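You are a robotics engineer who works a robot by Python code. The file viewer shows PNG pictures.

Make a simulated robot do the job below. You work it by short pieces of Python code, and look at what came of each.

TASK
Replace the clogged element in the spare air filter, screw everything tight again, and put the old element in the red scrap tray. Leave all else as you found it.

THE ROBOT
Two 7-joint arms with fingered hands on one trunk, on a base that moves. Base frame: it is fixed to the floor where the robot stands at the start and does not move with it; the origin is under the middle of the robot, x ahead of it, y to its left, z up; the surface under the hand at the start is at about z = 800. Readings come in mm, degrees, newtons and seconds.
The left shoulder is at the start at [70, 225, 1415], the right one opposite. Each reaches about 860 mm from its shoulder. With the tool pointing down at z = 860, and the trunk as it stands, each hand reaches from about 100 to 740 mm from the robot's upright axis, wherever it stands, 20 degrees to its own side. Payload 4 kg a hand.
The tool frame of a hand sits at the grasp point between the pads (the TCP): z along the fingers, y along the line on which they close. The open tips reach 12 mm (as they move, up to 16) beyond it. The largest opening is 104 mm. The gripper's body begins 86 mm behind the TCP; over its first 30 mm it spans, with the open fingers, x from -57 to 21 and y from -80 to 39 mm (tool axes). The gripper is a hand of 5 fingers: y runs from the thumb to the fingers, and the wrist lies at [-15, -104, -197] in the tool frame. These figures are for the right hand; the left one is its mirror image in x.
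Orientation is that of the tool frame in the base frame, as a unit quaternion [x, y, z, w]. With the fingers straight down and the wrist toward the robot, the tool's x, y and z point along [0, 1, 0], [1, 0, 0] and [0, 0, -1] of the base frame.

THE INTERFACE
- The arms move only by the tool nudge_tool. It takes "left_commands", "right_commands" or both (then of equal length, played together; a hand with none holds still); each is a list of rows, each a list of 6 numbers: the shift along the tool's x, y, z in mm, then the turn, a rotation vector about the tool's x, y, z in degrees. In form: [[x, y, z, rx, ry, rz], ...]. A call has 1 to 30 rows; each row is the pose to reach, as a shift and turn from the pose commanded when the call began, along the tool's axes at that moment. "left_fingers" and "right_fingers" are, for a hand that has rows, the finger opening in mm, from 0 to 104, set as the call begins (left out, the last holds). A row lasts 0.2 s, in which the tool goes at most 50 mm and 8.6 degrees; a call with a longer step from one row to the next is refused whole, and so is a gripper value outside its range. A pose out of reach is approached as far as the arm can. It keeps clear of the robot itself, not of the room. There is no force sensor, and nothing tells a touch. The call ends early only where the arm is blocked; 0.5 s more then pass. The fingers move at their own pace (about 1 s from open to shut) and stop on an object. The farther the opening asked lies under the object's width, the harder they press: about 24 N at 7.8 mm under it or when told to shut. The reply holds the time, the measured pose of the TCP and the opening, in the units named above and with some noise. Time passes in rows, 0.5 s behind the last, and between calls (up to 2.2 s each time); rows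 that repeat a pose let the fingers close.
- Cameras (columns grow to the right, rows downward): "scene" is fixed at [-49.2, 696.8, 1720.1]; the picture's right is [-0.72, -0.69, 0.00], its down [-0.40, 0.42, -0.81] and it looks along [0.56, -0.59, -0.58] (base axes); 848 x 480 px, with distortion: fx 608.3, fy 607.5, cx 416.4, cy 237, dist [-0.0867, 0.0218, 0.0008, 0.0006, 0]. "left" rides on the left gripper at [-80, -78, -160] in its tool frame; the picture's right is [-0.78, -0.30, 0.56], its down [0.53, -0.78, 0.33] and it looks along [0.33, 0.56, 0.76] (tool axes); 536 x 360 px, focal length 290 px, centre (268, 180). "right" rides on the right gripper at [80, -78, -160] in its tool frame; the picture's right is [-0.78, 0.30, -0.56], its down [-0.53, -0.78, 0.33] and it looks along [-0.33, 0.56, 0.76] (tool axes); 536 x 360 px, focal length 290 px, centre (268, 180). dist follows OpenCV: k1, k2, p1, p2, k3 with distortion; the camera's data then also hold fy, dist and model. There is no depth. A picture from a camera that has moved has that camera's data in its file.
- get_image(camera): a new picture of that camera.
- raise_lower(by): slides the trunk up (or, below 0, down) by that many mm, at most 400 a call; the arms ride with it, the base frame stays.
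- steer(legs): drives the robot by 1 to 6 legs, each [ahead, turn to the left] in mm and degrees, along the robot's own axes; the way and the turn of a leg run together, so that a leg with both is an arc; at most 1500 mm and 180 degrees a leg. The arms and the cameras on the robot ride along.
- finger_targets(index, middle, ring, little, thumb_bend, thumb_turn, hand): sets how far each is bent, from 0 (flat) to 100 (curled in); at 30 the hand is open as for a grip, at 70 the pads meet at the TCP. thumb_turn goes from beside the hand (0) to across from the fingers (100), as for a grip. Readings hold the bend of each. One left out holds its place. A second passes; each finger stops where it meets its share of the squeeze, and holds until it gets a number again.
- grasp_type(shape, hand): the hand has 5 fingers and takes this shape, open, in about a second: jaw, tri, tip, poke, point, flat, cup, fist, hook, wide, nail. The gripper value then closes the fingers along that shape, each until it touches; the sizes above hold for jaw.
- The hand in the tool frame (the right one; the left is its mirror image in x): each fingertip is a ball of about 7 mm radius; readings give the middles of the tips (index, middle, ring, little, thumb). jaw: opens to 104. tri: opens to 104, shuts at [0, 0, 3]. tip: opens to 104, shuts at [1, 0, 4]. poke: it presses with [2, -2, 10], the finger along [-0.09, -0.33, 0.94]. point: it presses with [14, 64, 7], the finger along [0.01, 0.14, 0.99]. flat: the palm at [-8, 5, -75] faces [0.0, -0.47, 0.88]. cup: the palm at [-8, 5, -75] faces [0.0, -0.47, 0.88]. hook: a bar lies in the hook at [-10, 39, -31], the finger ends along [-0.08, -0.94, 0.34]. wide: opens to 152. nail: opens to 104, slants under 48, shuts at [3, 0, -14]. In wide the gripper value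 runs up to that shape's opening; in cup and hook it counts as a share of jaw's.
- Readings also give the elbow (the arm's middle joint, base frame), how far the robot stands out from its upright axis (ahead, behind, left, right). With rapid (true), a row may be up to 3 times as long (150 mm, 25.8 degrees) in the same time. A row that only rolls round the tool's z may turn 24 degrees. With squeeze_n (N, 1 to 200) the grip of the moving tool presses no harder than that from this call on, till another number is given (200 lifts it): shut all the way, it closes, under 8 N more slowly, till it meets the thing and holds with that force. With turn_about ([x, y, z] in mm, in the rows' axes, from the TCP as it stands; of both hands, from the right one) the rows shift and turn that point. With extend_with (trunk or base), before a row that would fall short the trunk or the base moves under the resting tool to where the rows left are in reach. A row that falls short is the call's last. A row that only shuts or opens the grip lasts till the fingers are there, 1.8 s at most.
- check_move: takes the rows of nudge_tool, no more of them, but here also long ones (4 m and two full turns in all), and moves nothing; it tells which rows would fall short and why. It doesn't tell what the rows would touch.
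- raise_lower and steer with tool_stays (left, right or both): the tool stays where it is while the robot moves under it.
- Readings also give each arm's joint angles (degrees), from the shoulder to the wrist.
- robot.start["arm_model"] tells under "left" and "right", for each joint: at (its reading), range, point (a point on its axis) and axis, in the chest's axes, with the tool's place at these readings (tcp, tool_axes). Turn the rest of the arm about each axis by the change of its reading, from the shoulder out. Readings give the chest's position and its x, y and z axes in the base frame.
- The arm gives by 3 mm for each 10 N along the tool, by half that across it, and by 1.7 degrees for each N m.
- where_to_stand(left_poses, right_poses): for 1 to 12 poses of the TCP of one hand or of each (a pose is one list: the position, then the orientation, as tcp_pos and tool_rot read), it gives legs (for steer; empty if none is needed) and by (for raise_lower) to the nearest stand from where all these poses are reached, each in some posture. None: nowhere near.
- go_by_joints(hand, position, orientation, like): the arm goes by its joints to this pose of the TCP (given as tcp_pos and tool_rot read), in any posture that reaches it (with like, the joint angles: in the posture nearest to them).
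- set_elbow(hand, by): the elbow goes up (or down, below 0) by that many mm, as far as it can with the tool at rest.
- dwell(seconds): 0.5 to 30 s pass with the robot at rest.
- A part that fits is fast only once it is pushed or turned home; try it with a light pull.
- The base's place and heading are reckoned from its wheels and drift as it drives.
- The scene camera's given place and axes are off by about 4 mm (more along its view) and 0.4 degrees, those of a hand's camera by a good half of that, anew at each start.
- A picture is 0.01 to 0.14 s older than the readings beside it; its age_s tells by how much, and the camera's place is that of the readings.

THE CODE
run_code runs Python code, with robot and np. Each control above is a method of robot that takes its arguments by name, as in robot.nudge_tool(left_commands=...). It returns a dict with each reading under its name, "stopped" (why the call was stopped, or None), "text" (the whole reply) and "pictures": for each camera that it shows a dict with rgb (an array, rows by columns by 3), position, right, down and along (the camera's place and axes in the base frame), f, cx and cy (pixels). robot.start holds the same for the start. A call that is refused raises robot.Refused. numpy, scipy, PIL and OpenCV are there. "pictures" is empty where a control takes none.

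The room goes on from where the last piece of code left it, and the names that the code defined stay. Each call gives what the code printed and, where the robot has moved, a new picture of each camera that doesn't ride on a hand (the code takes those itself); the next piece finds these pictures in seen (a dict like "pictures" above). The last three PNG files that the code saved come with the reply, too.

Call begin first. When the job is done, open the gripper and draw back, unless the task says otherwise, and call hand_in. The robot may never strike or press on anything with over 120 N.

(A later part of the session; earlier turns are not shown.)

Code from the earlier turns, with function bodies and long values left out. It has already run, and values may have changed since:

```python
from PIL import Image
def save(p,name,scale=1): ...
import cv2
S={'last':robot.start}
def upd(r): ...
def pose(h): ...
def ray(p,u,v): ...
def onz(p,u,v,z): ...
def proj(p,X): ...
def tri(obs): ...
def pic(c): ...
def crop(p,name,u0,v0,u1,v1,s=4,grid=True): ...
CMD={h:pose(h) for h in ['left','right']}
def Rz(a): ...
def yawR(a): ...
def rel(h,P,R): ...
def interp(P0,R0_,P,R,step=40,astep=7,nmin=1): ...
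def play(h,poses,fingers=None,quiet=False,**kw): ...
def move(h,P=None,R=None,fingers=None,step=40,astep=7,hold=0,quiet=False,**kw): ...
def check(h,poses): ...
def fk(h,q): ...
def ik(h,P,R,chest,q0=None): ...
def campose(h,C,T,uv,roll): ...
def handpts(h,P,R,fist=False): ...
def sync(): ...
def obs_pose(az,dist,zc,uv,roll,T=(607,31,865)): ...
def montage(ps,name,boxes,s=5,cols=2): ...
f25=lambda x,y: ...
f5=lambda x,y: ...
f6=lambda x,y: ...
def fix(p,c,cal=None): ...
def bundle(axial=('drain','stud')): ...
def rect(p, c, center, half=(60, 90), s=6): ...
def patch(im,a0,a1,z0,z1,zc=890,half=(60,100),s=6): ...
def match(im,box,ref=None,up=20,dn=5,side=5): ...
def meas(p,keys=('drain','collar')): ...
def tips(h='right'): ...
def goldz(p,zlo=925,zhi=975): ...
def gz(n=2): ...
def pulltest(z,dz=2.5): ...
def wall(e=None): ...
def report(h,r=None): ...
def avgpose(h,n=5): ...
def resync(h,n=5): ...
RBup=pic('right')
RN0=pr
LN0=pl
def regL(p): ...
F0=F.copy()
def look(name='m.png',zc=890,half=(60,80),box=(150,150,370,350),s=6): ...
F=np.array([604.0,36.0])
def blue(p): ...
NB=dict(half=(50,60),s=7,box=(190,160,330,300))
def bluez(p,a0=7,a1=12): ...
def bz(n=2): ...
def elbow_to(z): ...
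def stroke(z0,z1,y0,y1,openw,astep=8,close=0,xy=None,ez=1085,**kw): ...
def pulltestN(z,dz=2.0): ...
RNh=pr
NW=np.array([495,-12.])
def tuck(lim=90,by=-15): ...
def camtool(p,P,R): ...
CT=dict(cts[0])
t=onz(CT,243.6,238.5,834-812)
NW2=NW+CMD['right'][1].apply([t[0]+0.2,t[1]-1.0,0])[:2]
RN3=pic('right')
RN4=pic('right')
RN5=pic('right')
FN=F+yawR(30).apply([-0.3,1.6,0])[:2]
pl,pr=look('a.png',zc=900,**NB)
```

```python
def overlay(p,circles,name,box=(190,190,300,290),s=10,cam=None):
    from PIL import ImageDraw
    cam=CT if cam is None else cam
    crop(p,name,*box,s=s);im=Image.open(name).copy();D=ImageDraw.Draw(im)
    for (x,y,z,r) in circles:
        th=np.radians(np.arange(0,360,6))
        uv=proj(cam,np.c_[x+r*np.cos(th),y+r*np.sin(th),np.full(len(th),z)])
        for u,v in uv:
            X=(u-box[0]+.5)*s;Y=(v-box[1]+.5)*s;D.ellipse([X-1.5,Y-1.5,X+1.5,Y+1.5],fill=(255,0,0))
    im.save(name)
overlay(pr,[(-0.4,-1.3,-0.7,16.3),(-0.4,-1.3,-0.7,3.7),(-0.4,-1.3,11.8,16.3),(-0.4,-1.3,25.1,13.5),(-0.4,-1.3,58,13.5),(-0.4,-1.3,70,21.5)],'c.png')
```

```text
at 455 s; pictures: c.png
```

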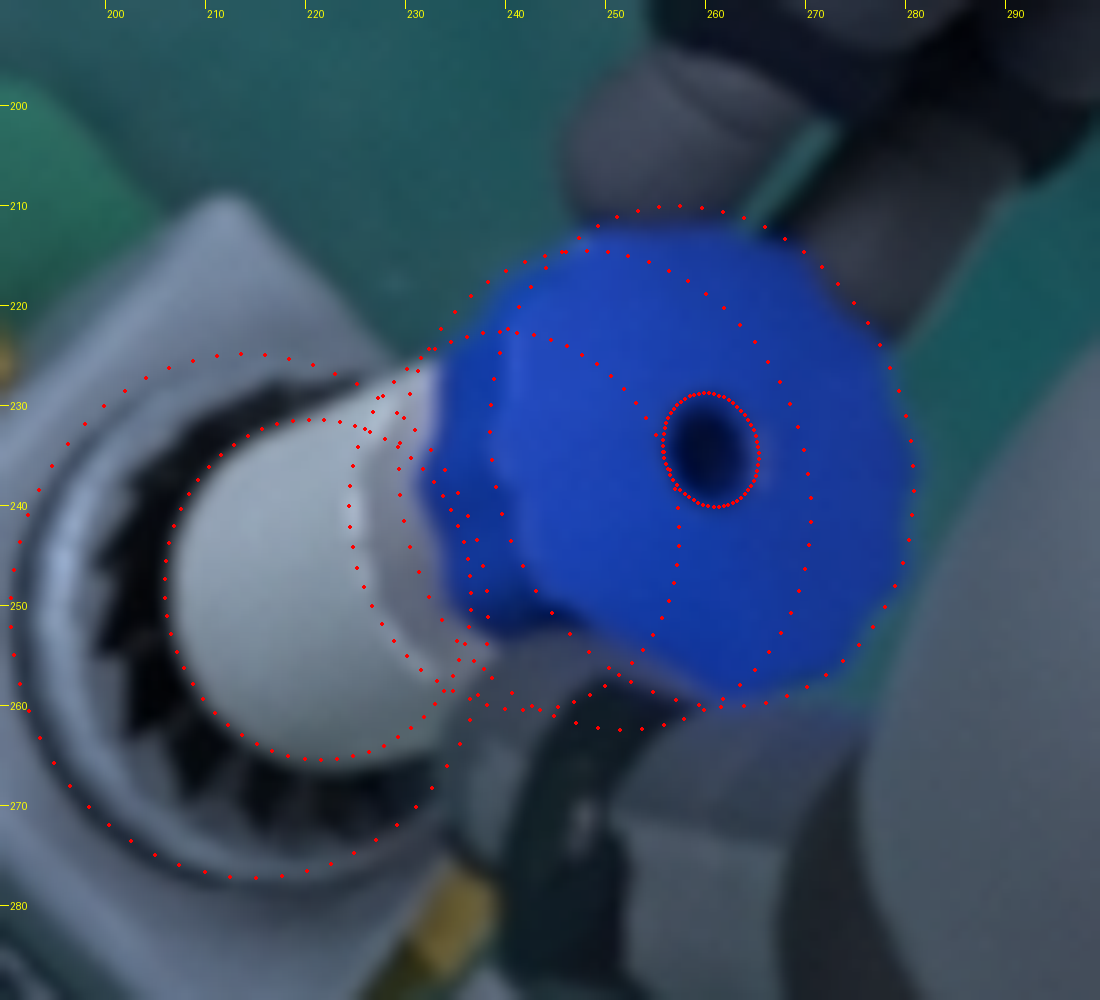

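```python
for z in [920,917,915,913.5,912.5]:
    move('right',[*FN,z],step=1,hold=2)
    p=regL(pic('left'));print('   ',blue(p),bluez(p))
tips()
pl,pr=look('a.png',zc=900,**NB)
```

```text
right t 456.6 P [603.4  37.4 920.1] err [-2.1  0.9  0.1] rot [ 0.4 -0.1  0.3] open 23.3 J [41, 5, -46, 78, 23, -68, 16] wall 119.3 
    {'top': 919.7, 'bot': 899.8, 'l': -12.8, 'r': 15.0} [907.8  19.4]
right t 457.7 P [605.1  37.1 916.5] err [-0.4  0.6 -0.5] rot [ 0.4 -0.1  0.3] open 23.3 J [41, 5, -46, 78, 23, -68, 16] wall 117.4 
    {'top': 917.2, 'bot': 896.5, 'l': -13.0, 'r': 14.5} [904.1  21.6]
right t 459.7 P [604.1  37.2 913.8] err [-1.4  0.7 -1.2] rot [ 0.4 -0.1  0.3] open 23.3 J [41, 5, -46, 77, 23, -68, 15] wall 117.1 
    {'top': 914.0, 'bot': 893.2, 'l': -12.8, 'r': 15.2} [901.7  20.9]
right t 460.7 P [604.4  37.  913.6] err [-1.1  0.5  0.1] rot [ 0.4 -0.1  0.3] open 23.3 J [41, 5, -46, 77, 23, -68, 15] wall 120.0 
    {'top': 914.0, 'bot': 893.2, 'l': -13.0, 'r': 15.0} [901.6  21. ]
right t 461.4 P [604.5  37.  913.4] err [-1.   0.5  0.9] rot [ 0.4 -0.2  0.3] open 23.3 J [41, 5, -46, 77, 23, -67, 15] wall 120.0 
    {'top': 914.2, 'bot': 893.0, 'l': -13.0, 'r': 15.0} [900.7  21.7]
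  tips [[9.1, 16.2, 3.9], [-7.4, 18.2, 4.2], [0.1, -23.0, 3.2]] open 23.3
at 461 s; pictures: scene, a.png
```

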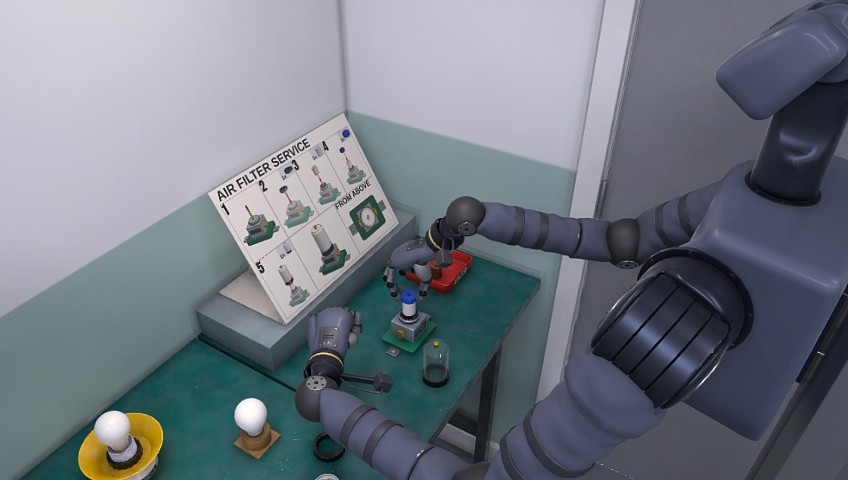

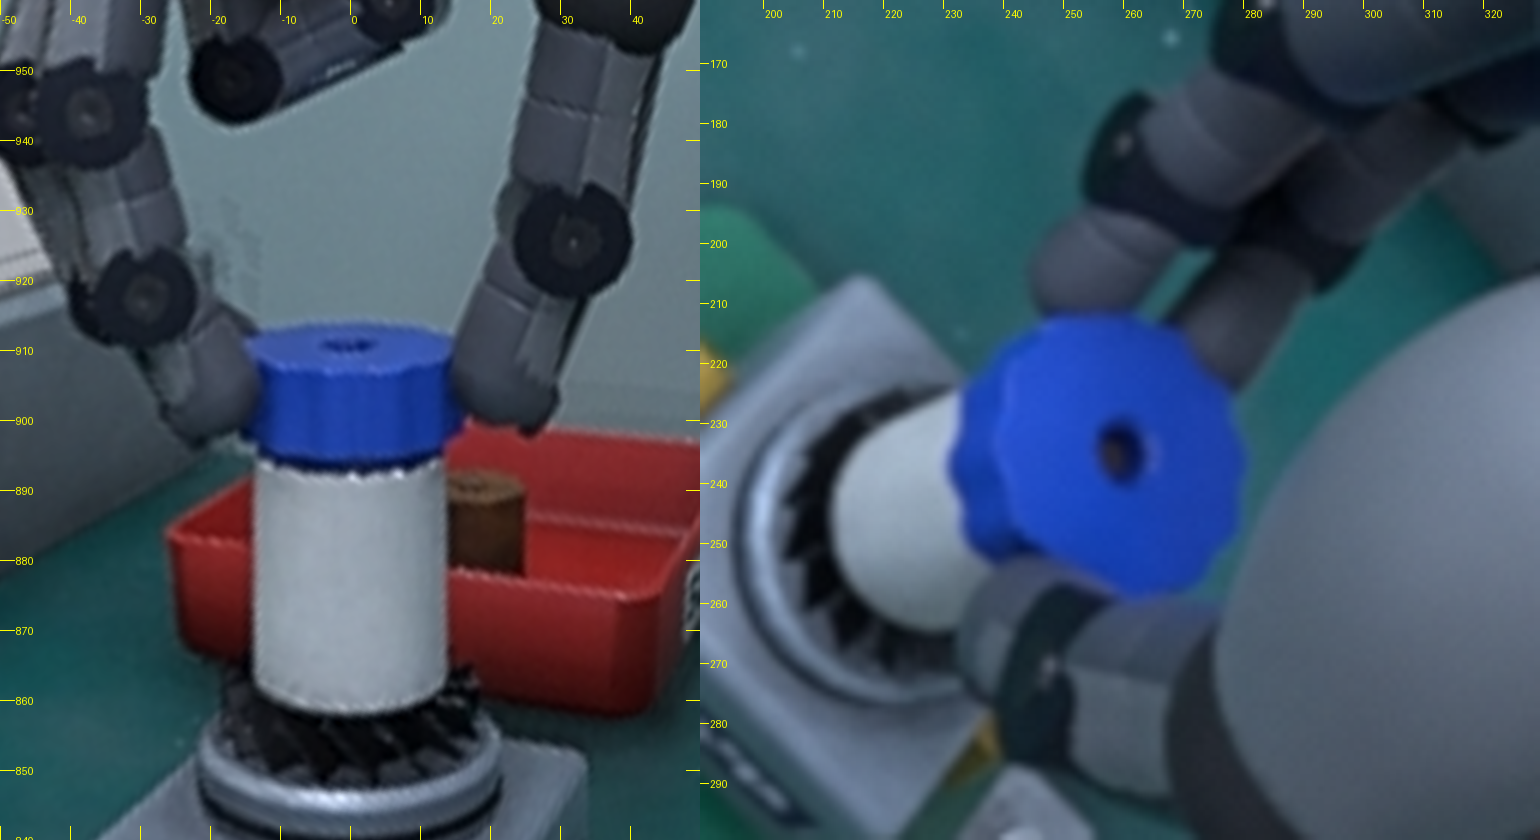

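```python
OFF=np.array([-0.4,-1.3,0]);AX=FN+yawR(30).apply(OFF)[:2];print(AX)
ps=[]
for i,y in enumerate(np.linspace(30,-25,12)[1:]):
    ps.append((np.r_[AX-yawR(y).apply(OFF)[:2],912.6-0.015*i],yawR(y)))
play('right',ps+[ps[-1]]);tips()
tight=55
def nuttop(n=3):
    out=[]
    for i in range(n):
        im=np.array(rect(regL(pic('left')),'left',[*F0,900],(40,60),6)).astype(float)
        m=np.clip((im[...,2]-np.maximum(im[...,0],im[...,1])-20)/60,0,1)[:,int(34*6):int(46*6)].mean(1)
        ys=np.where(m>0.5)[0]
        if len(ys)==0:continue
        y=ys.min();out.append(960-(y-(m[y]-0.5)/(m[y]-m[y-1]))/6)
    return round(float(np.mean(out)),2) if out else None
def nuttop_of(p):
    im=np.array(rect(regL(p),'left',[*F0,900],(40,60),6)).astype(float)
    m=np.clip((im[...,2]-np.maximum(im[...,0],im[...,1])-20)/60,0,1)[:,int(34*6):int(46*6)].mean(1)
    y=np.where(m>0.5)[0].min();return round(float(960-(y-(m[y]-0.5)/(m[y]-m[y-1]))/6),2)
print('tight ref',nuttop_of(LN0),'thread start',nuttop_of(pl))
F=np.array([604.3,35.7])
def strokeCW(z0,z1,y0,y1,openw,sq,astep=8,ez=1085,meas=None,log=False):
    move('right',fingers=openw,hold=2,quiet=True)
    r=move('right',[*F,z0],yawR(30),astep=8.4,quiet=True);elbow_to(ez-25+z0-906)
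    if r['stopped']: raise RuntimeError('stopped')
    m=meas() if meas else None
    r=move('right',[*F,z0],yawR(y0),astep=8.4,hold=1,quiet=True)
    if r['stopped']: raise RuntimeError('stopped')
    move('right',fingers=0,squeeze_n=sq,hold=4,quiet=True)
    n=4;th=[];w=[]
    for i in range(1,n+1):
        r=move('right',[*F,z0+(z1-z0)*i/n],yawR(y0+(y1-y0)*i/n),astep=astep,hold=1 if i==n else 0,quiet=True)
        if r['stopped']: raise RuntimeError('stopped')
        ft=r['right_fingertips'];th.append((ft[4][0],round((ft[0][0]+ft[1][0])/2,1)));w.append(wall())
    print('before',m,'thumb/finger x',th,'wall',w,'open',r['right_opening']);report('right')
h=2.6
for k in range(3):
    strokeCW(908.3+h,908.3+h-0.9,90,-25,46,16,meas=nuttop);tight+=115;h-=0.3
print(tight)
pl,pr=look('a.png',zc=900,**NB)
```

```text
[604.6  35.5]
right t 464.0 P [605.3  36.  914.8] err [-0.7  0.6  2.3] rot [ 0.  -0.3 -0.2] open 22.5 J [50, -3, -62, 68, 4, -91, 80] wall 160.4 
  tips [[9.1, 16.2, 3.9], [-9.5, 17.8, 2.9], [-0.3, -21.7, 3.2]] open 22.5
tight ref 911.2 thread start 913.67
before 913.43 thumb/finger x [(-0.2, -0.3), (0.5, -0.3), (0.5, -0.3), (0.5, -0.3)] wall [85.3, 94.0, 132.2, 164.5] open 23.5
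right t 477.4 P [605.3  36.9 910.6] err [1.  1.2 0.6] rot [ 0.3 -0.2  0.1] open 23.5 J [48, -4, -60, 68, 2, -90, 78] wall 164.5 
before 913.21 thumb/finger x [(0.1, -0.5), (0.1, -0.5), (0.1, 0.6), (0.1, 1.0)] wall [89.2, 100.4, 141.3, 167.6] open 22.6
right t 491.0 P [605.2  37.1 909.7] err [0.9 1.4 0. ] rot [ 0.1 -0.2 -0.2] open 22.6 J [47, -4, -59, 68, 1, -90, 78] wall 167.6 
before 912.85 thumb/finger x [(-1.2, 0.1), (-1.2, 0.1), (0.1, 1.0), (-0.2, 0.7)] wall [81.5, 90.9, 131.8, 164.1] open 22.2
right t 505.8 P [604.6  35.1 910. ] err [ 0.3 -0.6  0.6] rot [ 0.1 -0.4 -0.3] open 22.2 J [48, -4, -60, 68, 2, -90, 79] wall 164.1 
400
at 506 s; pictures: scene, a.png
```

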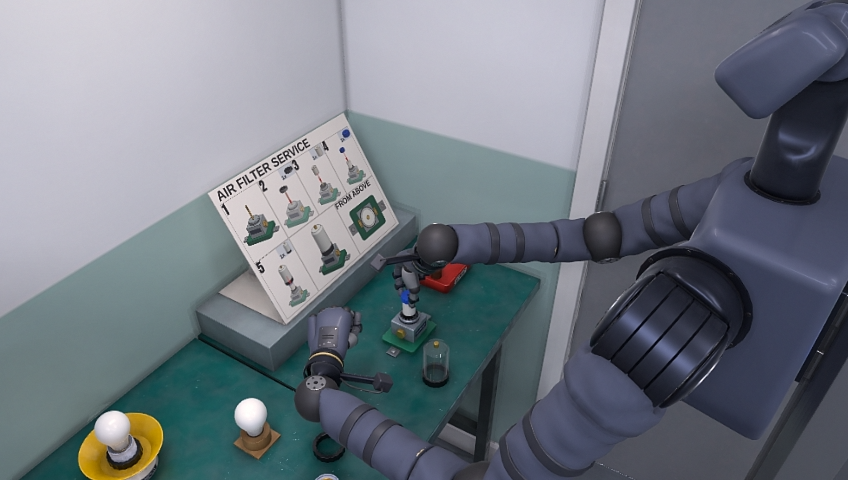

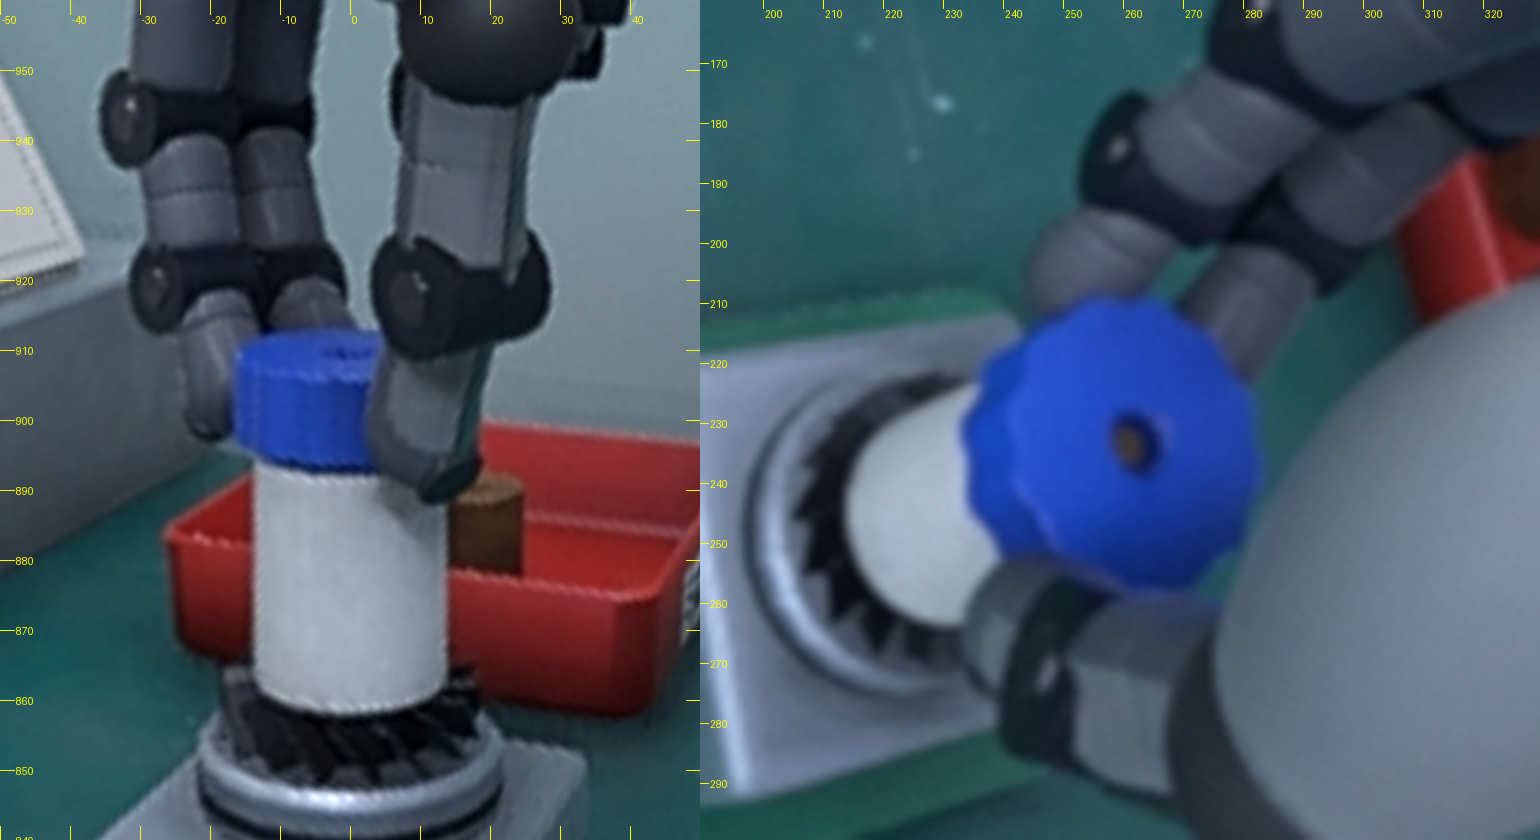

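```python
for k in range(4):
    strokeCW(908.3+h,908.3+h-0.7,90,-25,46,16,meas=nuttop);tight+=115;h-=0.27
print(tight)
def nutphase(p,ztop,show=None):
    rgb=p['rgb'].astype('f4');bl=rgb[...,2]-np.maximum(rgb[...,0],rgb[...,1])
    th=np.radians(np.arange(0,360,2.));rr=np.arange(11,21,0.1)
    T,Rr=np.meshgrid(th,rr,indexing='ij')
    uv=proj(CT,np.c_[(Rr*np.cos(T)).ravel(),(Rr*np.sin(T)).ravel(),np.full(T.size,ztop)]).reshape(*T.shape,2).astype('f4')
    B=cv2.remap(bl,uv[...,0],uv[...,1],cv2.INTER_LINEAR)
    inner=B[:,:10].mean(1,keepdims=True);outer=B[:,-8:].mean(1,keepdims=True)
    edge=11+0.1*np.clip((B-outer)/(inner-outer+1e-6),0,1).sum(1)
    ok=(inner[:,0]>50)&(outer[:,0]<30)&(np.degrees(th)>50)&(np.degrees(th)<215)
    t=th[ok];A=np.c_[np.ones(len(t)),np.cos(t),np.sin(t),np.cos(12*t),np.sin(12*t)]
    c,*_=np.linalg.lstsq(A,edge[ok],rcond=None)
    return round(float(np.degrees(np.arctan2(c[4],c[3]))/12),1),round(float(np.hypot(c[3],c[4])),2),c[:3].round(1).tolist(),int(ok.sum())
for i in range(3): print(nutphase(pic('right'),-3))
print(nutphase(RN3,0),nutphase(RN5,-0.7),nutphase(RNh,-5.8))
```

```text
before 912.41 thumb/finger x [(-0.5, -0.2), (0.8, -0.2), (0.8, -0.2), (1.1, -0.5)] wall [83.4, 89.3, 128.9, 167.2] open 23.5
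right t 519.4 P [605.2  36.5 910. ] err [0.9 0.8 0.7] rot [-0.1 -0.3 -0.2] open 23.5 J [48, -4, -59, 68, 1, -90, 78] wall 167.2 
before 912.04 thumb/finger x [(0.2, 0.1), (0.6, 0.1), (0.6, 0.1), (-0.5, 0.1)] wall [92.1, 100.0, 140.6, 167.3] open 23.5
right t 533.3 P [605.3  36.3 909.4] err [1.  0.6 0.4] rot [ 0.1 -0.6 -0.1] open 23.5 J [47, -4, -59, 68, 0, -90, 78] wall 167.3 
before 911.86 thumb/finger x [(-0.1, 0.3), (0.4, 0.0), (0.1, 0.3), (-0.1, 0.2)] wall [81.1, 90.3, 133.7, 167.4] open 23.4
right t 547.6 P [605.5  35.2 909.1] err [ 1.2 -0.5  0.3] rot [ 0.1 -0.5  0.1] open 23.4 J [48, -4, -60, 68, 2, -90, 79] wall 167.4 
before 911.59 thumb/finger x [(0.4, 0.2), (0.7, 0.2), (0.7, 0.2), (1.7, 0.2)] wall [81.9, 90.4, 127.9, 167.7] open 24.3
right t 562.1 P [605.2  36.4 907.3] err [ 0.9  0.7 -1.2] rot [-0.  -0.6 -0.3] open 24.3 J [47, -4, -59, 68, 0, -90, 78] wall 167.7 
860
(4.3, 0.31, [15.1, -1.5, 1.0], 82)
(4.5, 0.33, [15.0, -1.6, 1.0], 82)
(4.1, 0.33, [15.0, -1.6, 1.0], 82)
(3.7, 0.32, [16.1, -0.1, 1.3], 82) (9.4, 0.36, [15.8, -0.9, -1.3], 82) (-11.2, 0.27, [15.7, -0.7, 0.3], 82)
at 562 s; pictures: scene
```

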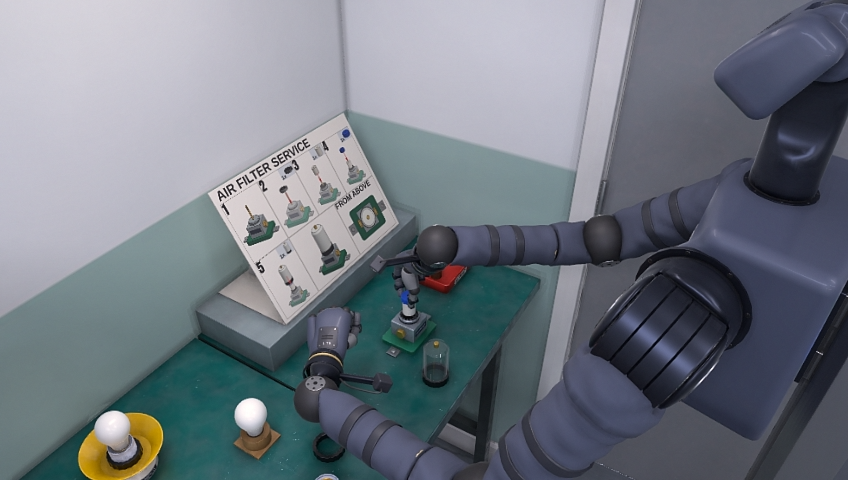

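```python
def prep(z0,y0,openw,sq,meas=None,ez=1085):
    move('right',fingers=openw,hold=2,quiet=True)
    move('right',[*F,z0],yawR(30),astep=8.4,quiet=True);elbow_to(ez-25+z0-906)
    if meas: print('height',meas())
    move('right',[*F,z0],yawR(y0),astep=8.4,hold=1,quiet=True)
    move('right',fingers=0,squeeze_n=sq,hold=4,quiet=True)
def tighten(z,ys,ph,per=30,stop=3):
    prev=ph();print('start',prev);slip=0;n=0;y0=None
    for y in ys:
        r=move('right',[*F,z],yawR(y),astep=5,hold=2,quiet=True)
        if r['stopped']:break
        cur=ph();d=(cur[0]-prev[0]+per/2)%per-per/2;prev=cur;slip+=d
        ft=r['right_fingertips'];P,R=pose('right')
        print(y,'rel',round(d,1),'sum',round(slip,1),cur[1:3],'thumb',ft[4][0],'fing',ft[0][0],ft[1][0],'yaw err',(R*CMD['right'][1].inv()).as_rotvec(degrees=True)[2].round(1),'wall',wall())
        n=n+1 if abs(d)>6.5 else 0
        if n>=stop:break
    return slip
prep(908.3,90,46,200,nuttop)
tighten(908.0,range(80,-25,-10),lambda:nutphase(pic('right'),-3))
```

```text
height 911.35
start (2.6, 0.34, [15.7, -1.7, -0.6], 82)
80 rel -0.4 sum -0.4 (0.31, [15.4, -2.0, -0.3]) thumb -0.1 fing 9.9 -10.3 yaw err 0.1 wall 101.2
70 rel 2.3 sum 1.9 (0.31, [15.9, -2.0, -1.0]) thumb -0.1 fing 8.4 -10.3 yaw err 0.1 wall 89.8
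60 rel 0.0 sum 1.9 (0.2, [16.0, -1.9, -1.2]) thumb -0.5 fing 8.4 -10.3 yaw err 0.2 wall 81.0
50 rel 0.2 sum 2.1 (0.22, [15.8, -2.3, -0.6]) thumb -1.3 fing 8.4 -10.3 yaw err 0.1 wall 83.4
40 rel -1.2 sum 0.9 (0.22, [15.8, -2.3, -0.8]) thumb -1.3 fing 8.1 -10.3 yaw err 0.1 wall 85.8
30 rel 0.3 sum 1.2 (0.19, [15.6, -2.8, -0.4]) thumb -2.4 fing 8.4 -10.0 yaw err 0.3 wall 94.6
20 rel -1.0 sum 0.2 (0.21, [15.8, -2.6, -0.6]) thumb -2.4 fing 8.4 -10.0 yaw err 0.1 wall 106.1
10 rel -0.8 sum -0.6 (0.24, [15.8, -2.6, -0.7]) thumb -2.4 fing 8.4 -10.0 yaw err 0.1 wall 123.7
0 rel -0.5 sum -1.1 (0.25, [15.9, -2.3, -0.7]) thumb -0.6 fing 8.4 -10.0 yaw err 0.0 wall 141.3
-10 rel 0.5 sum -0.6 (0.28, [15.6, -2.3, -0.4]) thumb -0.6 fing 8.4 -10.0 yaw err 0.2 wall 155.5
-20 rel -0.6 sum -1.2 (0.31, [15.0, -2.6, 0.3]) thumb -0.6 fing 8.4 -10.0 yaw err 0.5 wall 155.5
at 581 s; pictures: scene
```

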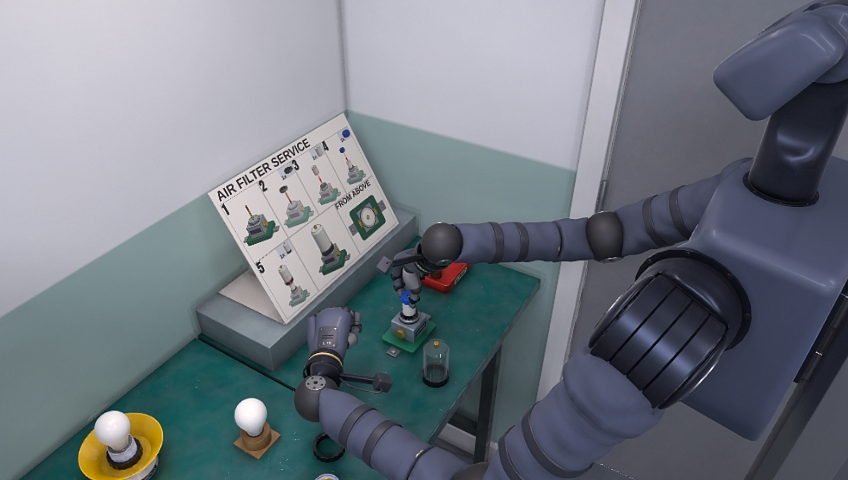

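```python
tight+=110
prep(908.2,90,46,200,nuttop)
tighten(907.9,range(80,-25,-10),lambda:nutphase(pic('right'),-3))
```

```text
height 911.08
start (-13.3, 0.32, [15.4, -1.3, 0.2], 82)
80 rel 0.8 sum 0.8 (0.23, [15.3, -1.5, 0.2]) thumb 0.3 fing 7.7 -10.9 yaw err 0.0 wall 100.4
70 rel -2.1 sum -1.3 (0.23, [15.6, -1.8, -0.0]) thumb -0.7 fing 7.7 -10.9 yaw err 0.2 wall 90.5
60 rel -1.1 sum -2.4 (0.23, [15.7, -1.2, -0.1]) thumb -0.7 fing 8.5 -9.6 yaw err 0.2 wall 81.4
50 rel -1.0 sum -3.4 (0.25, [15.9, -0.9, -0.1]) thumb -0.4 fing 8.5 -9.6 yaw err 0.0 wall 79.7
40 rel 0.5 sum -2.9 (0.3, [15.9, -0.7, 0.3]) thumb -0.2 fing 9.8 -9.6 yaw err 0.2 wall 86.6
30 rel -1.5 sum -4.4 (0.25, [15.8, -1.3, 0.6]) thumb -0.7 fing 9.8 -9.6 yaw err 0.2 wall 97.9
20 rel 0.9 sum -3.5 (0.29, [15.9, -1.2, 0.6]) thumb 0.2 fing 9.0 -10.3 yaw err 0.3 wall 103.2
10 rel -1.2 sum -4.7 (0.26, [16.0, -1.1, 0.6]) thumb 0.2 fing 9.0 -10.3 yaw err 0.6 wall 121.8
0 rel -0.9 sum -5.6 (0.24, [15.8, -1.4, 0.7]) thumb 0.2 fing 9.0 -10.3 yaw err 0.5 wall 141.7
-10 rel -0.7 sum -6.3 (0.2, [15.6, -1.7, 1.1]) thumb -0.8 fing 9.0 -10.3 yaw err 0.3 wall 153.8
-20 rel -2.1 sum -8.4 (0.22, [15.1, -2.1, 1.7]) thumb -0.8 fing 9.0 -9.8 yaw err 0.4 wall 159.3
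at 600 s; pictures: scene
```

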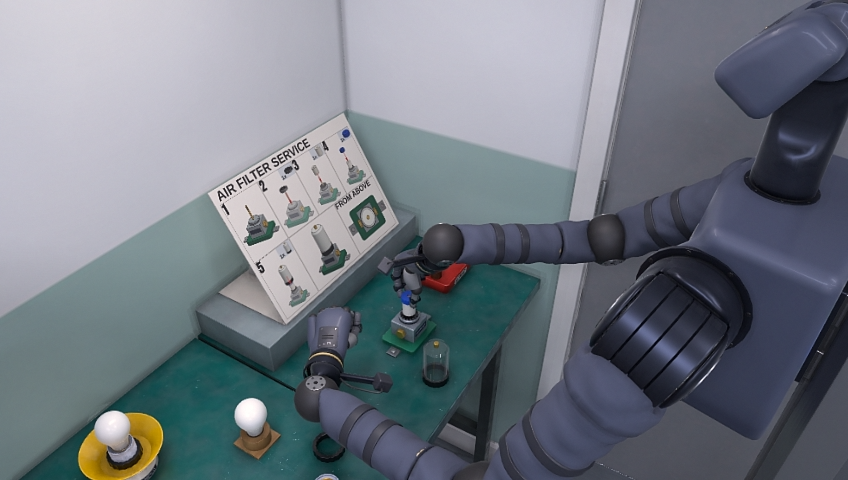

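```python
tight+=110
prep(908.0,90,46,200,nuttop)
tighten(907.8,range(80,-25,-10),lambda:nutphase(pic('right'),-3))
```

```text
height 911.0
start (1.6, 0.3, [15.7, -1.8, -0.1], 82)
80 rel -7.5 sum -7.5 (0.3, [15.5, -2.6, 0.1]) thumb -2.2 fing 10.3 -9.3 yaw err 0.5 wall 103.1
70 rel -3.3 sum -10.8 (0.06, [15.2, -3.7, 0.4]) thumb -4.6 fing 9.9 -9.3 yaw err 0.5 wall 92.9
60 rel -6.9 sum -17.7 (0.09, [15.9, -2.2, -0.6]) thumb -2.2 fing 9.9 -9.3 yaw err 0.7 wall 86.9
50 rel 3.6 sum -14.1 (0.1, [15.7, -1.7, 0.0]) thumb 0.5 fing 9.5 -9.3 yaw err 0.7 wall 83.5
40 rel 12.5 sum -1.6 (0.0, [0.0, 0.0, 0.0]) thumb 13.9 fing 7.4 -7.8 yaw err 0.2 wall 89.7
30 rel 0.0 sum -1.6 (0.0, [0.0, 0.0, 0.0]) thumb 13.9 fing 7.4 -6.1 yaw err 0.4 wall 98.7
20 rel 0.0 sum -1.6 (0.0, [0.0, 0.0, 0.0]) thumb 12.4 fing 8.6 -8.1 yaw err 0.5 wall 115.3
10 rel 0.0 sum -1.6 (0.0, [0.0, 0.0, 0.0]) thumb 12.4 fing 9.3 -9.1 yaw err 1.0 wall 124.3
0 rel 0.0 sum -1.6 (0.0, [0.0, 0.0, 0.0]) thumb 13.3 fing 9.2 -7.2 yaw err 0.6 wall 143.9
-10 rel 0.0 sum -1.6 (0.0, [0.0, 0.0, 0.0]) thumb 11.6 fing 7.7 -7.2 yaw err 0.7 wall 153.6
-20 rel 0.0 sum -1.6 (0.0, [0.0, 0.0, 0.0]) thumb 11.2 fing 7.6 -7.2 yaw err 0.7 wall 154.2
at 620 s; pictures: scene
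```

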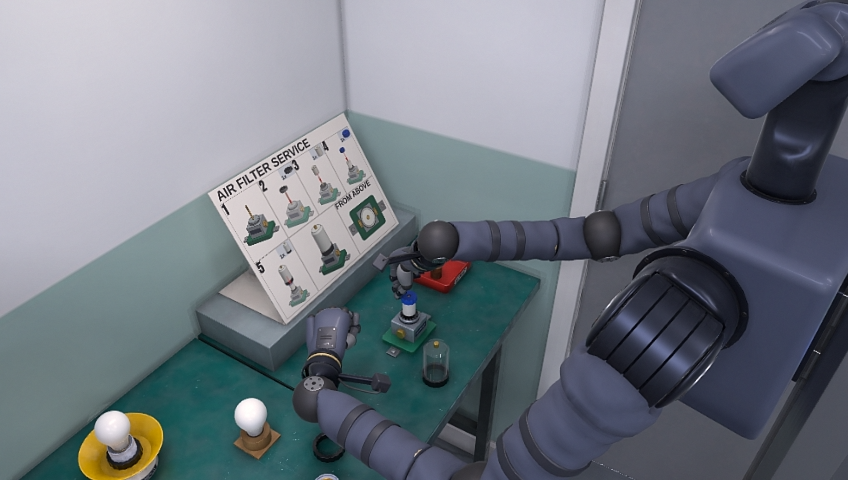

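```python
sc3=pic('scene');pr=pic('right');pl=pic('left')
print(S['last']['text']);print(CMD['right'][0])
save(pr,'right.png',2);save(pl,'left.png',2)
crop(sc3,'c.png',340,210,500,370,6)
```

```text
time_s: 620.0
left_tcp_pos: [622.8, 182.1, 915.3]
left_tool_rot: [0.843, 0.343, 0.109, 0.399]
left_opening: 0.0
left_shape: fist
left_bend: [100.0, 100.0, 100.0, 100.0, 85.0, 85.0]
left_fingertips: [[-5.8, -4.9, -57.3], [9.6, -6.9, -57.9], [25.2, -9.7, -62.9], [36.7, -10.7, -66.8], [-19.9, 18.1, -18.6]]
left_joint angles: [17.2, 17.5, -1.4, 69.9, 103.4, -53.1, -84.8]
left_elbow: [182.0, 325.2, 998.6]
right_tcp_pos: [614.0, 43.3, 912.1]
right_tool_rot: [0.816, 0.579, 0.012, 0.0]
right_opening: 0.1
right_shape: tri
right_bend: [70.0, 63.0, 100.0, 100.0, 74.0, 97.0]
right_fingertips: [[7.6, 5.4, 5.3], [-7.2, 12.7, 7.3], [-24.8, -5.2, -65.2], [-37.5, -6.5, -69.7], [11.2, 3.3, -1.6]]
right_joint angles: [47.9, -2.7, -59.7, 69.2, 2.9, -86.4, 74.5]
right_elbow: [321.0, -195.5, 1082.7]
right joints allow a turn about the tool's z of: [30.0, -130.0]
trunk travel left (down, up): [-789.0, 151.0]
robot x, y, heading: [-0.7, -1.6, -0.1]
stands out: [660.0, 270.0, 411.0, 308.0]
chest position: [3.5, 2.5, 1294.7]
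chest axes: [[1.0, 0.0, -0.0034], [0.0, 1.0, -0.0025], [0.0034, 0.0025, 1.0]]
[604.3  35.7 907.8]
at 620 s; pictures: right.png, left.png, c.png
```

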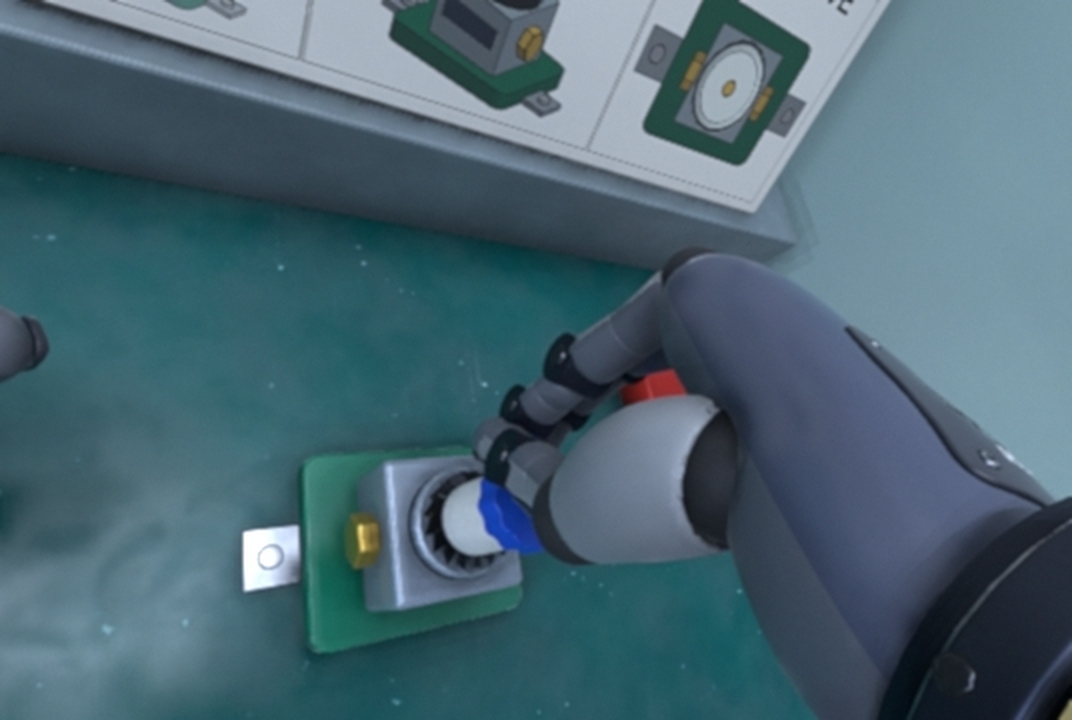

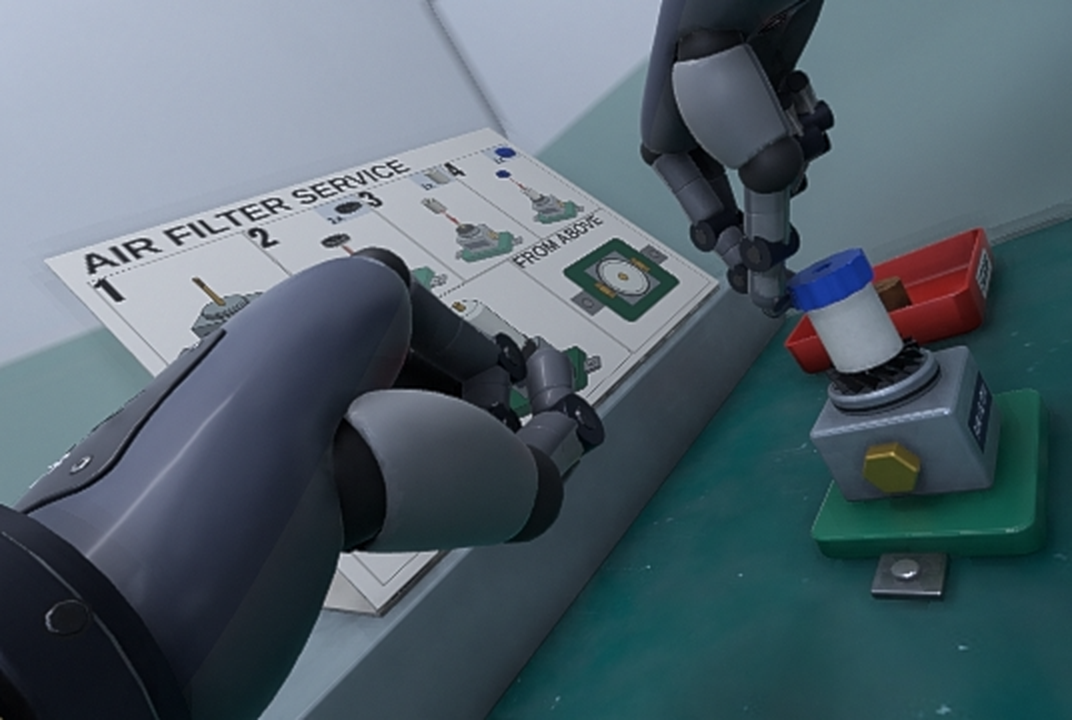

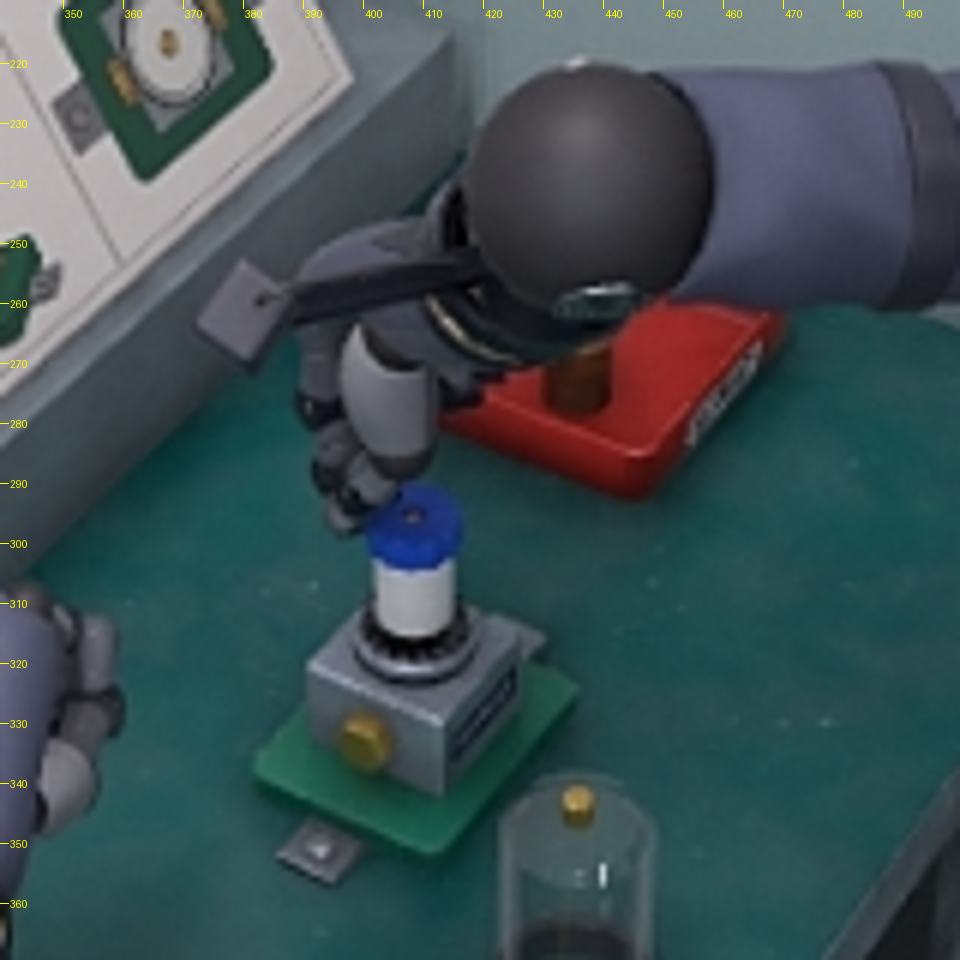

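```python
move('right',[619,47,911],step=5,hold=2);print(S['last']['chest position'],S['last']['right_fingertips'])
move('right',[622,50,945],step=8,hold=1);print(S['last']['chest position'])
move('right',fingers=48,hold=4);tips()
move('right',[*F,945],yawR(30),hold=2);elbow_to(1085)
pl,pr=look('a.png',zc=890,**NB);print(nuttop());LN9=pl;RN9=pr
print(S['last']['robot x, y, heading'],S['last']['chest position'])
```

```text
right t 621.3 P [624.   43.2 910.1] err [ 5.  -3.8 -0.9] rot [ 0.2 -0.4 -0.1] open 0.1 J [53, -3, -66, 64, 9, -85, 78] wall 159.2 
[2.0, 0.6, 1293.8] [[7.6, 5.4, 5.3], [-8.6, 4.5, 3.7], [-24.8, -5.2, -65.2], [-37.5, -6.5, -69.7], [11.0, 2.6, -1.2]]
right t 623.7 P [622.1  51.2 944. ] err [ 0.1  1.2 -1. ] rot [ 0.1 -0.2  0.2] open 0.1 J [60, -2, -71, 66, 18, -88, 81] wall 148.3 
[0.5, -0.5, 1293.7]
right t 625.6 P [620.1  50.2 943.7] err [-1.9  0.2 -1.3] rot [ 0.1 -0.2  0.2] open 47.0 J [60, -2, -71, 66, 18, -88, 81] wall 147.2 
  tips [[9.5, 30.7, 3.7], [-8.9, 30.9, 3.8], [0.5, -32.3, 3.0]] open 47.0
right t 627.7 P [604.1  35.9 943.9] err [-0.2  0.2 -1.1] rot [-0.  -0.3  0.3] open 47.1 J [61, 15, -75, 81, 40, -60, 36] wall 49.3 
911.21
[-0.8, -1.6, -0.1] [0.8, 0.1, 1293.9]
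at 629 s; pictures: scene, a.png
```

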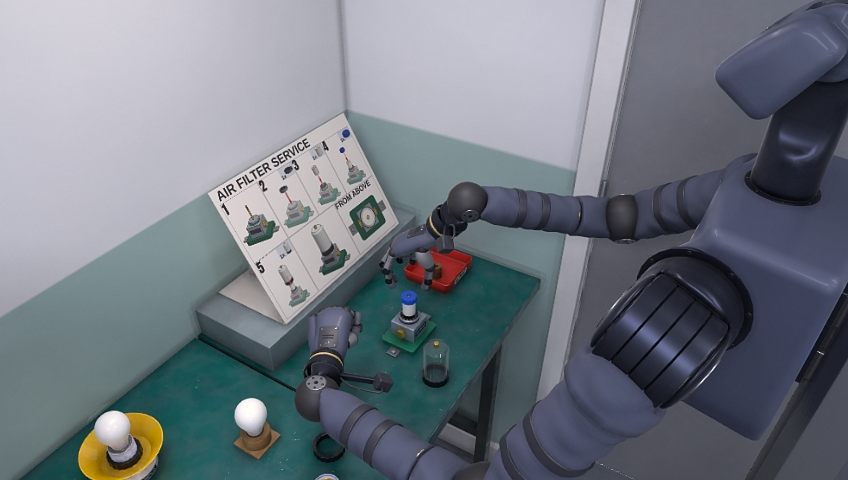

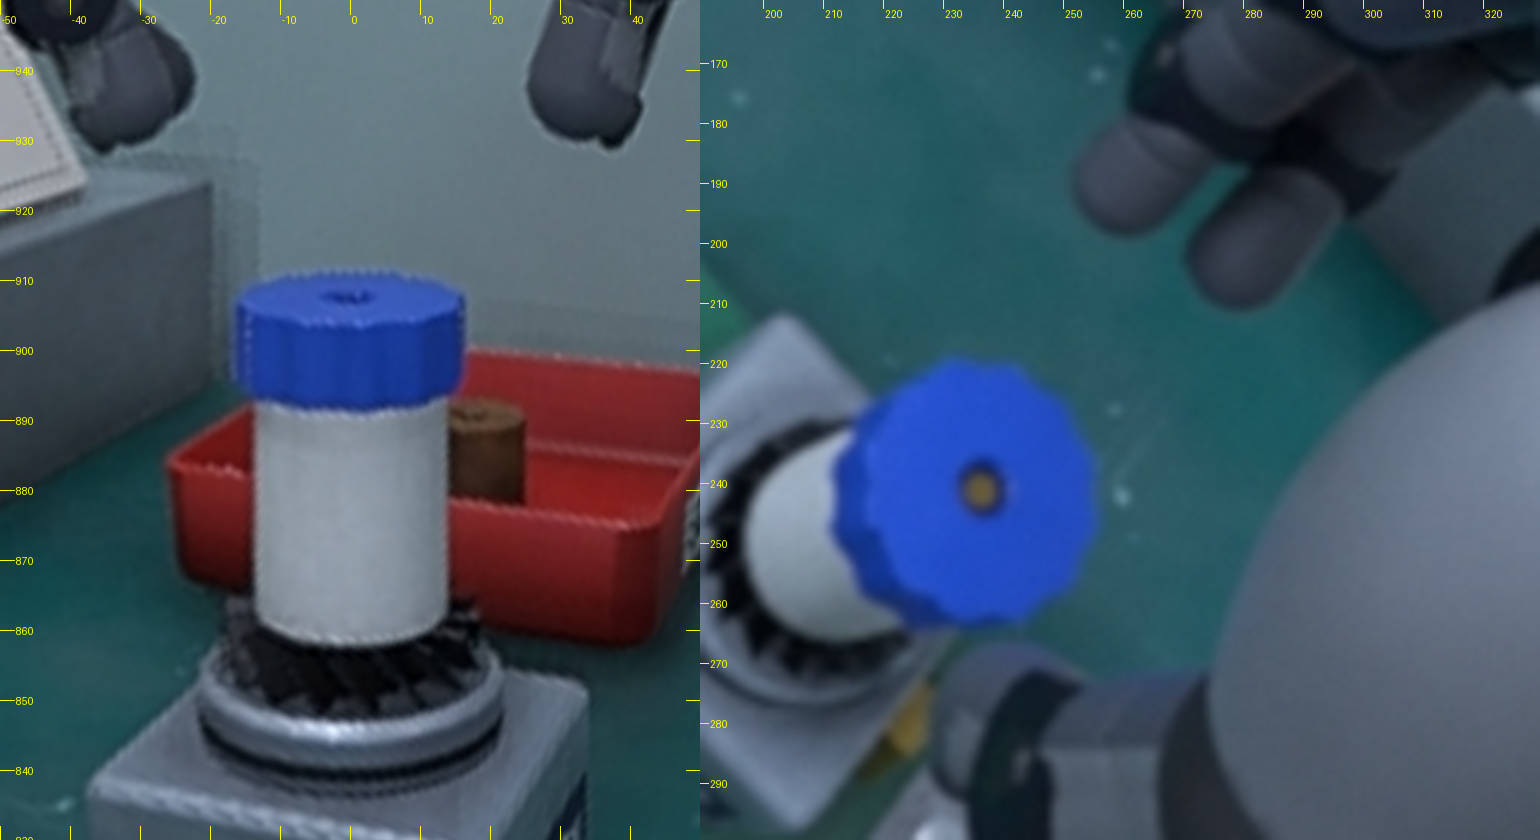

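```python
def lobes(p,ztop,r0=15.8,n=12,c=(0,0),arc=(50,215)):
    rgb=p['rgb'].astype('f4');bl=rgb[...,2]-np.maximum(rgb[...,0],rgb[...,1])
    c=np.array(c,float)
    for it in range(3):
        th=np.radians(np.arange(arc[0],arc[1],2.));rr=np.arange(11,21,0.1)
        T,Rr=np.meshgrid(th,rr,indexing='ij')
        uv=proj(CT,np.c_[(c[0]+Rr*np.cos(T)).ravel(),(c[1]+Rr*np.sin(T)).ravel(),np.full(T.size,ztop)]).reshape(*T.shape,2).astype('f4')
        B=cv2.remap(bl,uv[...,0],uv[...,1],cv2.INTER_LINEAR)
        inner=B[:,:10].mean(1,keepdims=True);outer=B[:,-8:].mean(1,keepdims=True)
        edge=11+0.1*np.clip((B-outer)/(inner-outer+1e-6),0,1).sum(1)
        ok=(inner[:,0]>50)&(outer[:,0]<30)
        if ok.sum()<30:return None
        t=th[ok];A=np.c_[np.cos(t),np.sin(t),np.cos(n*t),np.sin(n*t)]
        k,*_=np.linalg.lstsq(A,edge[ok]-r0,rcond=None);c+=k[:2]
    return round(float(np.degrees(np.arctan2(k[3],k[2]))/n),1),round(float(np.hypot(k[2],k[3])),2),c.round(1).tolist()
def absphase(ztop,yaw):
    v=[lobes(pic('right'),ztop) for i in range(2)]
    return [round((x[0]-yaw)%30,1) for x in v],v[0][1:]
print('original',(lobes(RN0,34)[0]-30)%30,lobes(RN0,34),'now',(lobes(RN9,32.5)[0]-30)%30,lobes(RN9,32.5))
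move('right',[*F,945],yawR(50));move('right',[*F,908.5],step=10,hold=2)
print('abs',absphase(-3,50))
def short(y0,ys,z=908.5):
    move('right',fingers=0,squeeze_n=200,hold=4,quiet=True)
    a=lobes(pic('right'),-3);print(' gripped',a,S['last']['right_fingertips'][4]);prev=a[0];lag=0
    for y in ys:
        r=move('right',[*F,z-0.2],yawR(y),astep=3,hold=2,quiet=True)
        b=lobes(pic('right'),-3);ft=r['right_fingertips'];P,R=pose('right')
        if b is None: print('lost');break
        lag+=(b[0]-prev+15)%30-15;prev=b[0]
        print('  ',y,'lag',round(lag,1),b[1:],'thumb',ft[4],'yawerr',(R*CMD['right'][1].inv()).as_rotvec(degrees=True)[2].round(1),'perr',P-CMD['right'][0])
        if r['stopped'] or lag<-13 or abs(ft[4][0])>4.5 or np.linalg.norm((P-CMD['right'][0])[:2])>3.5:break
    move('right',fingers=46,hold=3,quiet=True)
    move('right',[*F,z],yawR(y0),hold=2,quiet=True)
    print('abs',absphase(-3,y0),'wall',wall())
short(50,range(45,10,-5))
```

```text
original 17.799999999999997 (-12.2, 0.35, [0.8, -0.3]) now 20.4 (-9.6, 0.35, [-0.3, 0.4])
right t 629.7 P [604.   35.6 943.7] err [-0.3 -0.1 -1.3] rot [0.1 0.1 0. ] open 47.1 J [51, 12, -55, 76, 48, -63, -2] wall 75.7 
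right t 631.0 P [604.4  35.2 908.7] err [ 0.1 -0.5  0.2] rot [ 0.3  0.2 -0.2] open 47.1 J [49, 11, -56, 72, 47, -59, -4] wall 82.8 
abs ([20.4, 20.5], (0.37, [0.0, 0.2]))
 gripped (9.5, 0.36, [-0.2, -0.1]) [0.7, -21.2, 2.5]
   45 lag -4.4 (0.42, [-1.5, 0.0]) thumb [-2.5, -21.8, 3.0] yawerr 0.3 perr [-1.4  0.6 -0.7]
   40 lag -8.1 (0.37, [-1.7, -0.1]) thumb [-3.2, -20.6, 3.4] yawerr 0.8 perr [-1.4  1.  -0.6]
   35 lag -8.3 (0.24, [-2.4, -0.0]) thumb [1.8, -20.0, 3.2] yawerr 0.7 perr [-1.3  2.1 -0.7]
   30 lag -14.2 (0.17, [-3.0, 0.4]) thumb [-0.7, -19.9, 2.4] yawerr 0.8 perr [-1.7  2.6 -0.7]
abs ([20.8, 20.5], (0.38, [0.5, -0.7])) wall 82.6
at 641 s; pictures: scene
```

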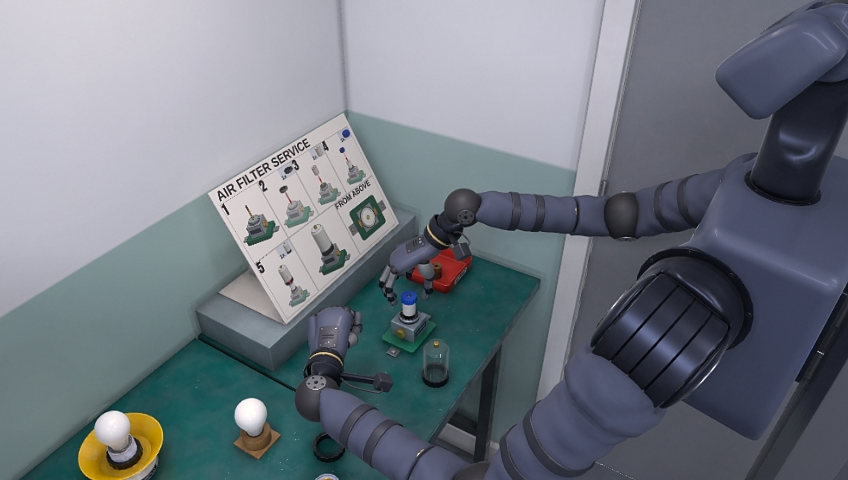

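```python
move('right',[*F,950],step=12);elbow_to(1070)
move('right',[545,60,950],yawR(35),step=20,fingers=72);tuck(100)
BW2=np.array([485.4,85.3])
move('right',[*BW2,945],yawR(30),step=20,hold=2);tuck(100)
RB2=pic('right')
montage([RBup,RB2],'m.png',[(150,170,330,330)]*2,s=5)
```

```text
right t 641.9 P [604.9  36.  950.1] err [0.6 0.3 0.1] rot [ 0.  -0.3  0. ] open 46.3 J [52, 12, -56, 76, 48, -64, -2] wall 72.3 
right t 644.2 P [543.2  58.5 949.4] err [-1.8 -1.5 -0.6] rot [ 0.4 -0.5 -0. ] open 72.3 J [37, 5, -46, 92, 21, -78, 16] wall 120.9 
right t 645.5 P [485.1  85.5 943.5] err [-0.3  0.2 -1.5] rot [ 0.1 -0.2  0.2] open 72.4 J [31, 2, -51, 101, 10, -84, 26] wall 142.3
at 646 s; pictures: scene, m.png
```

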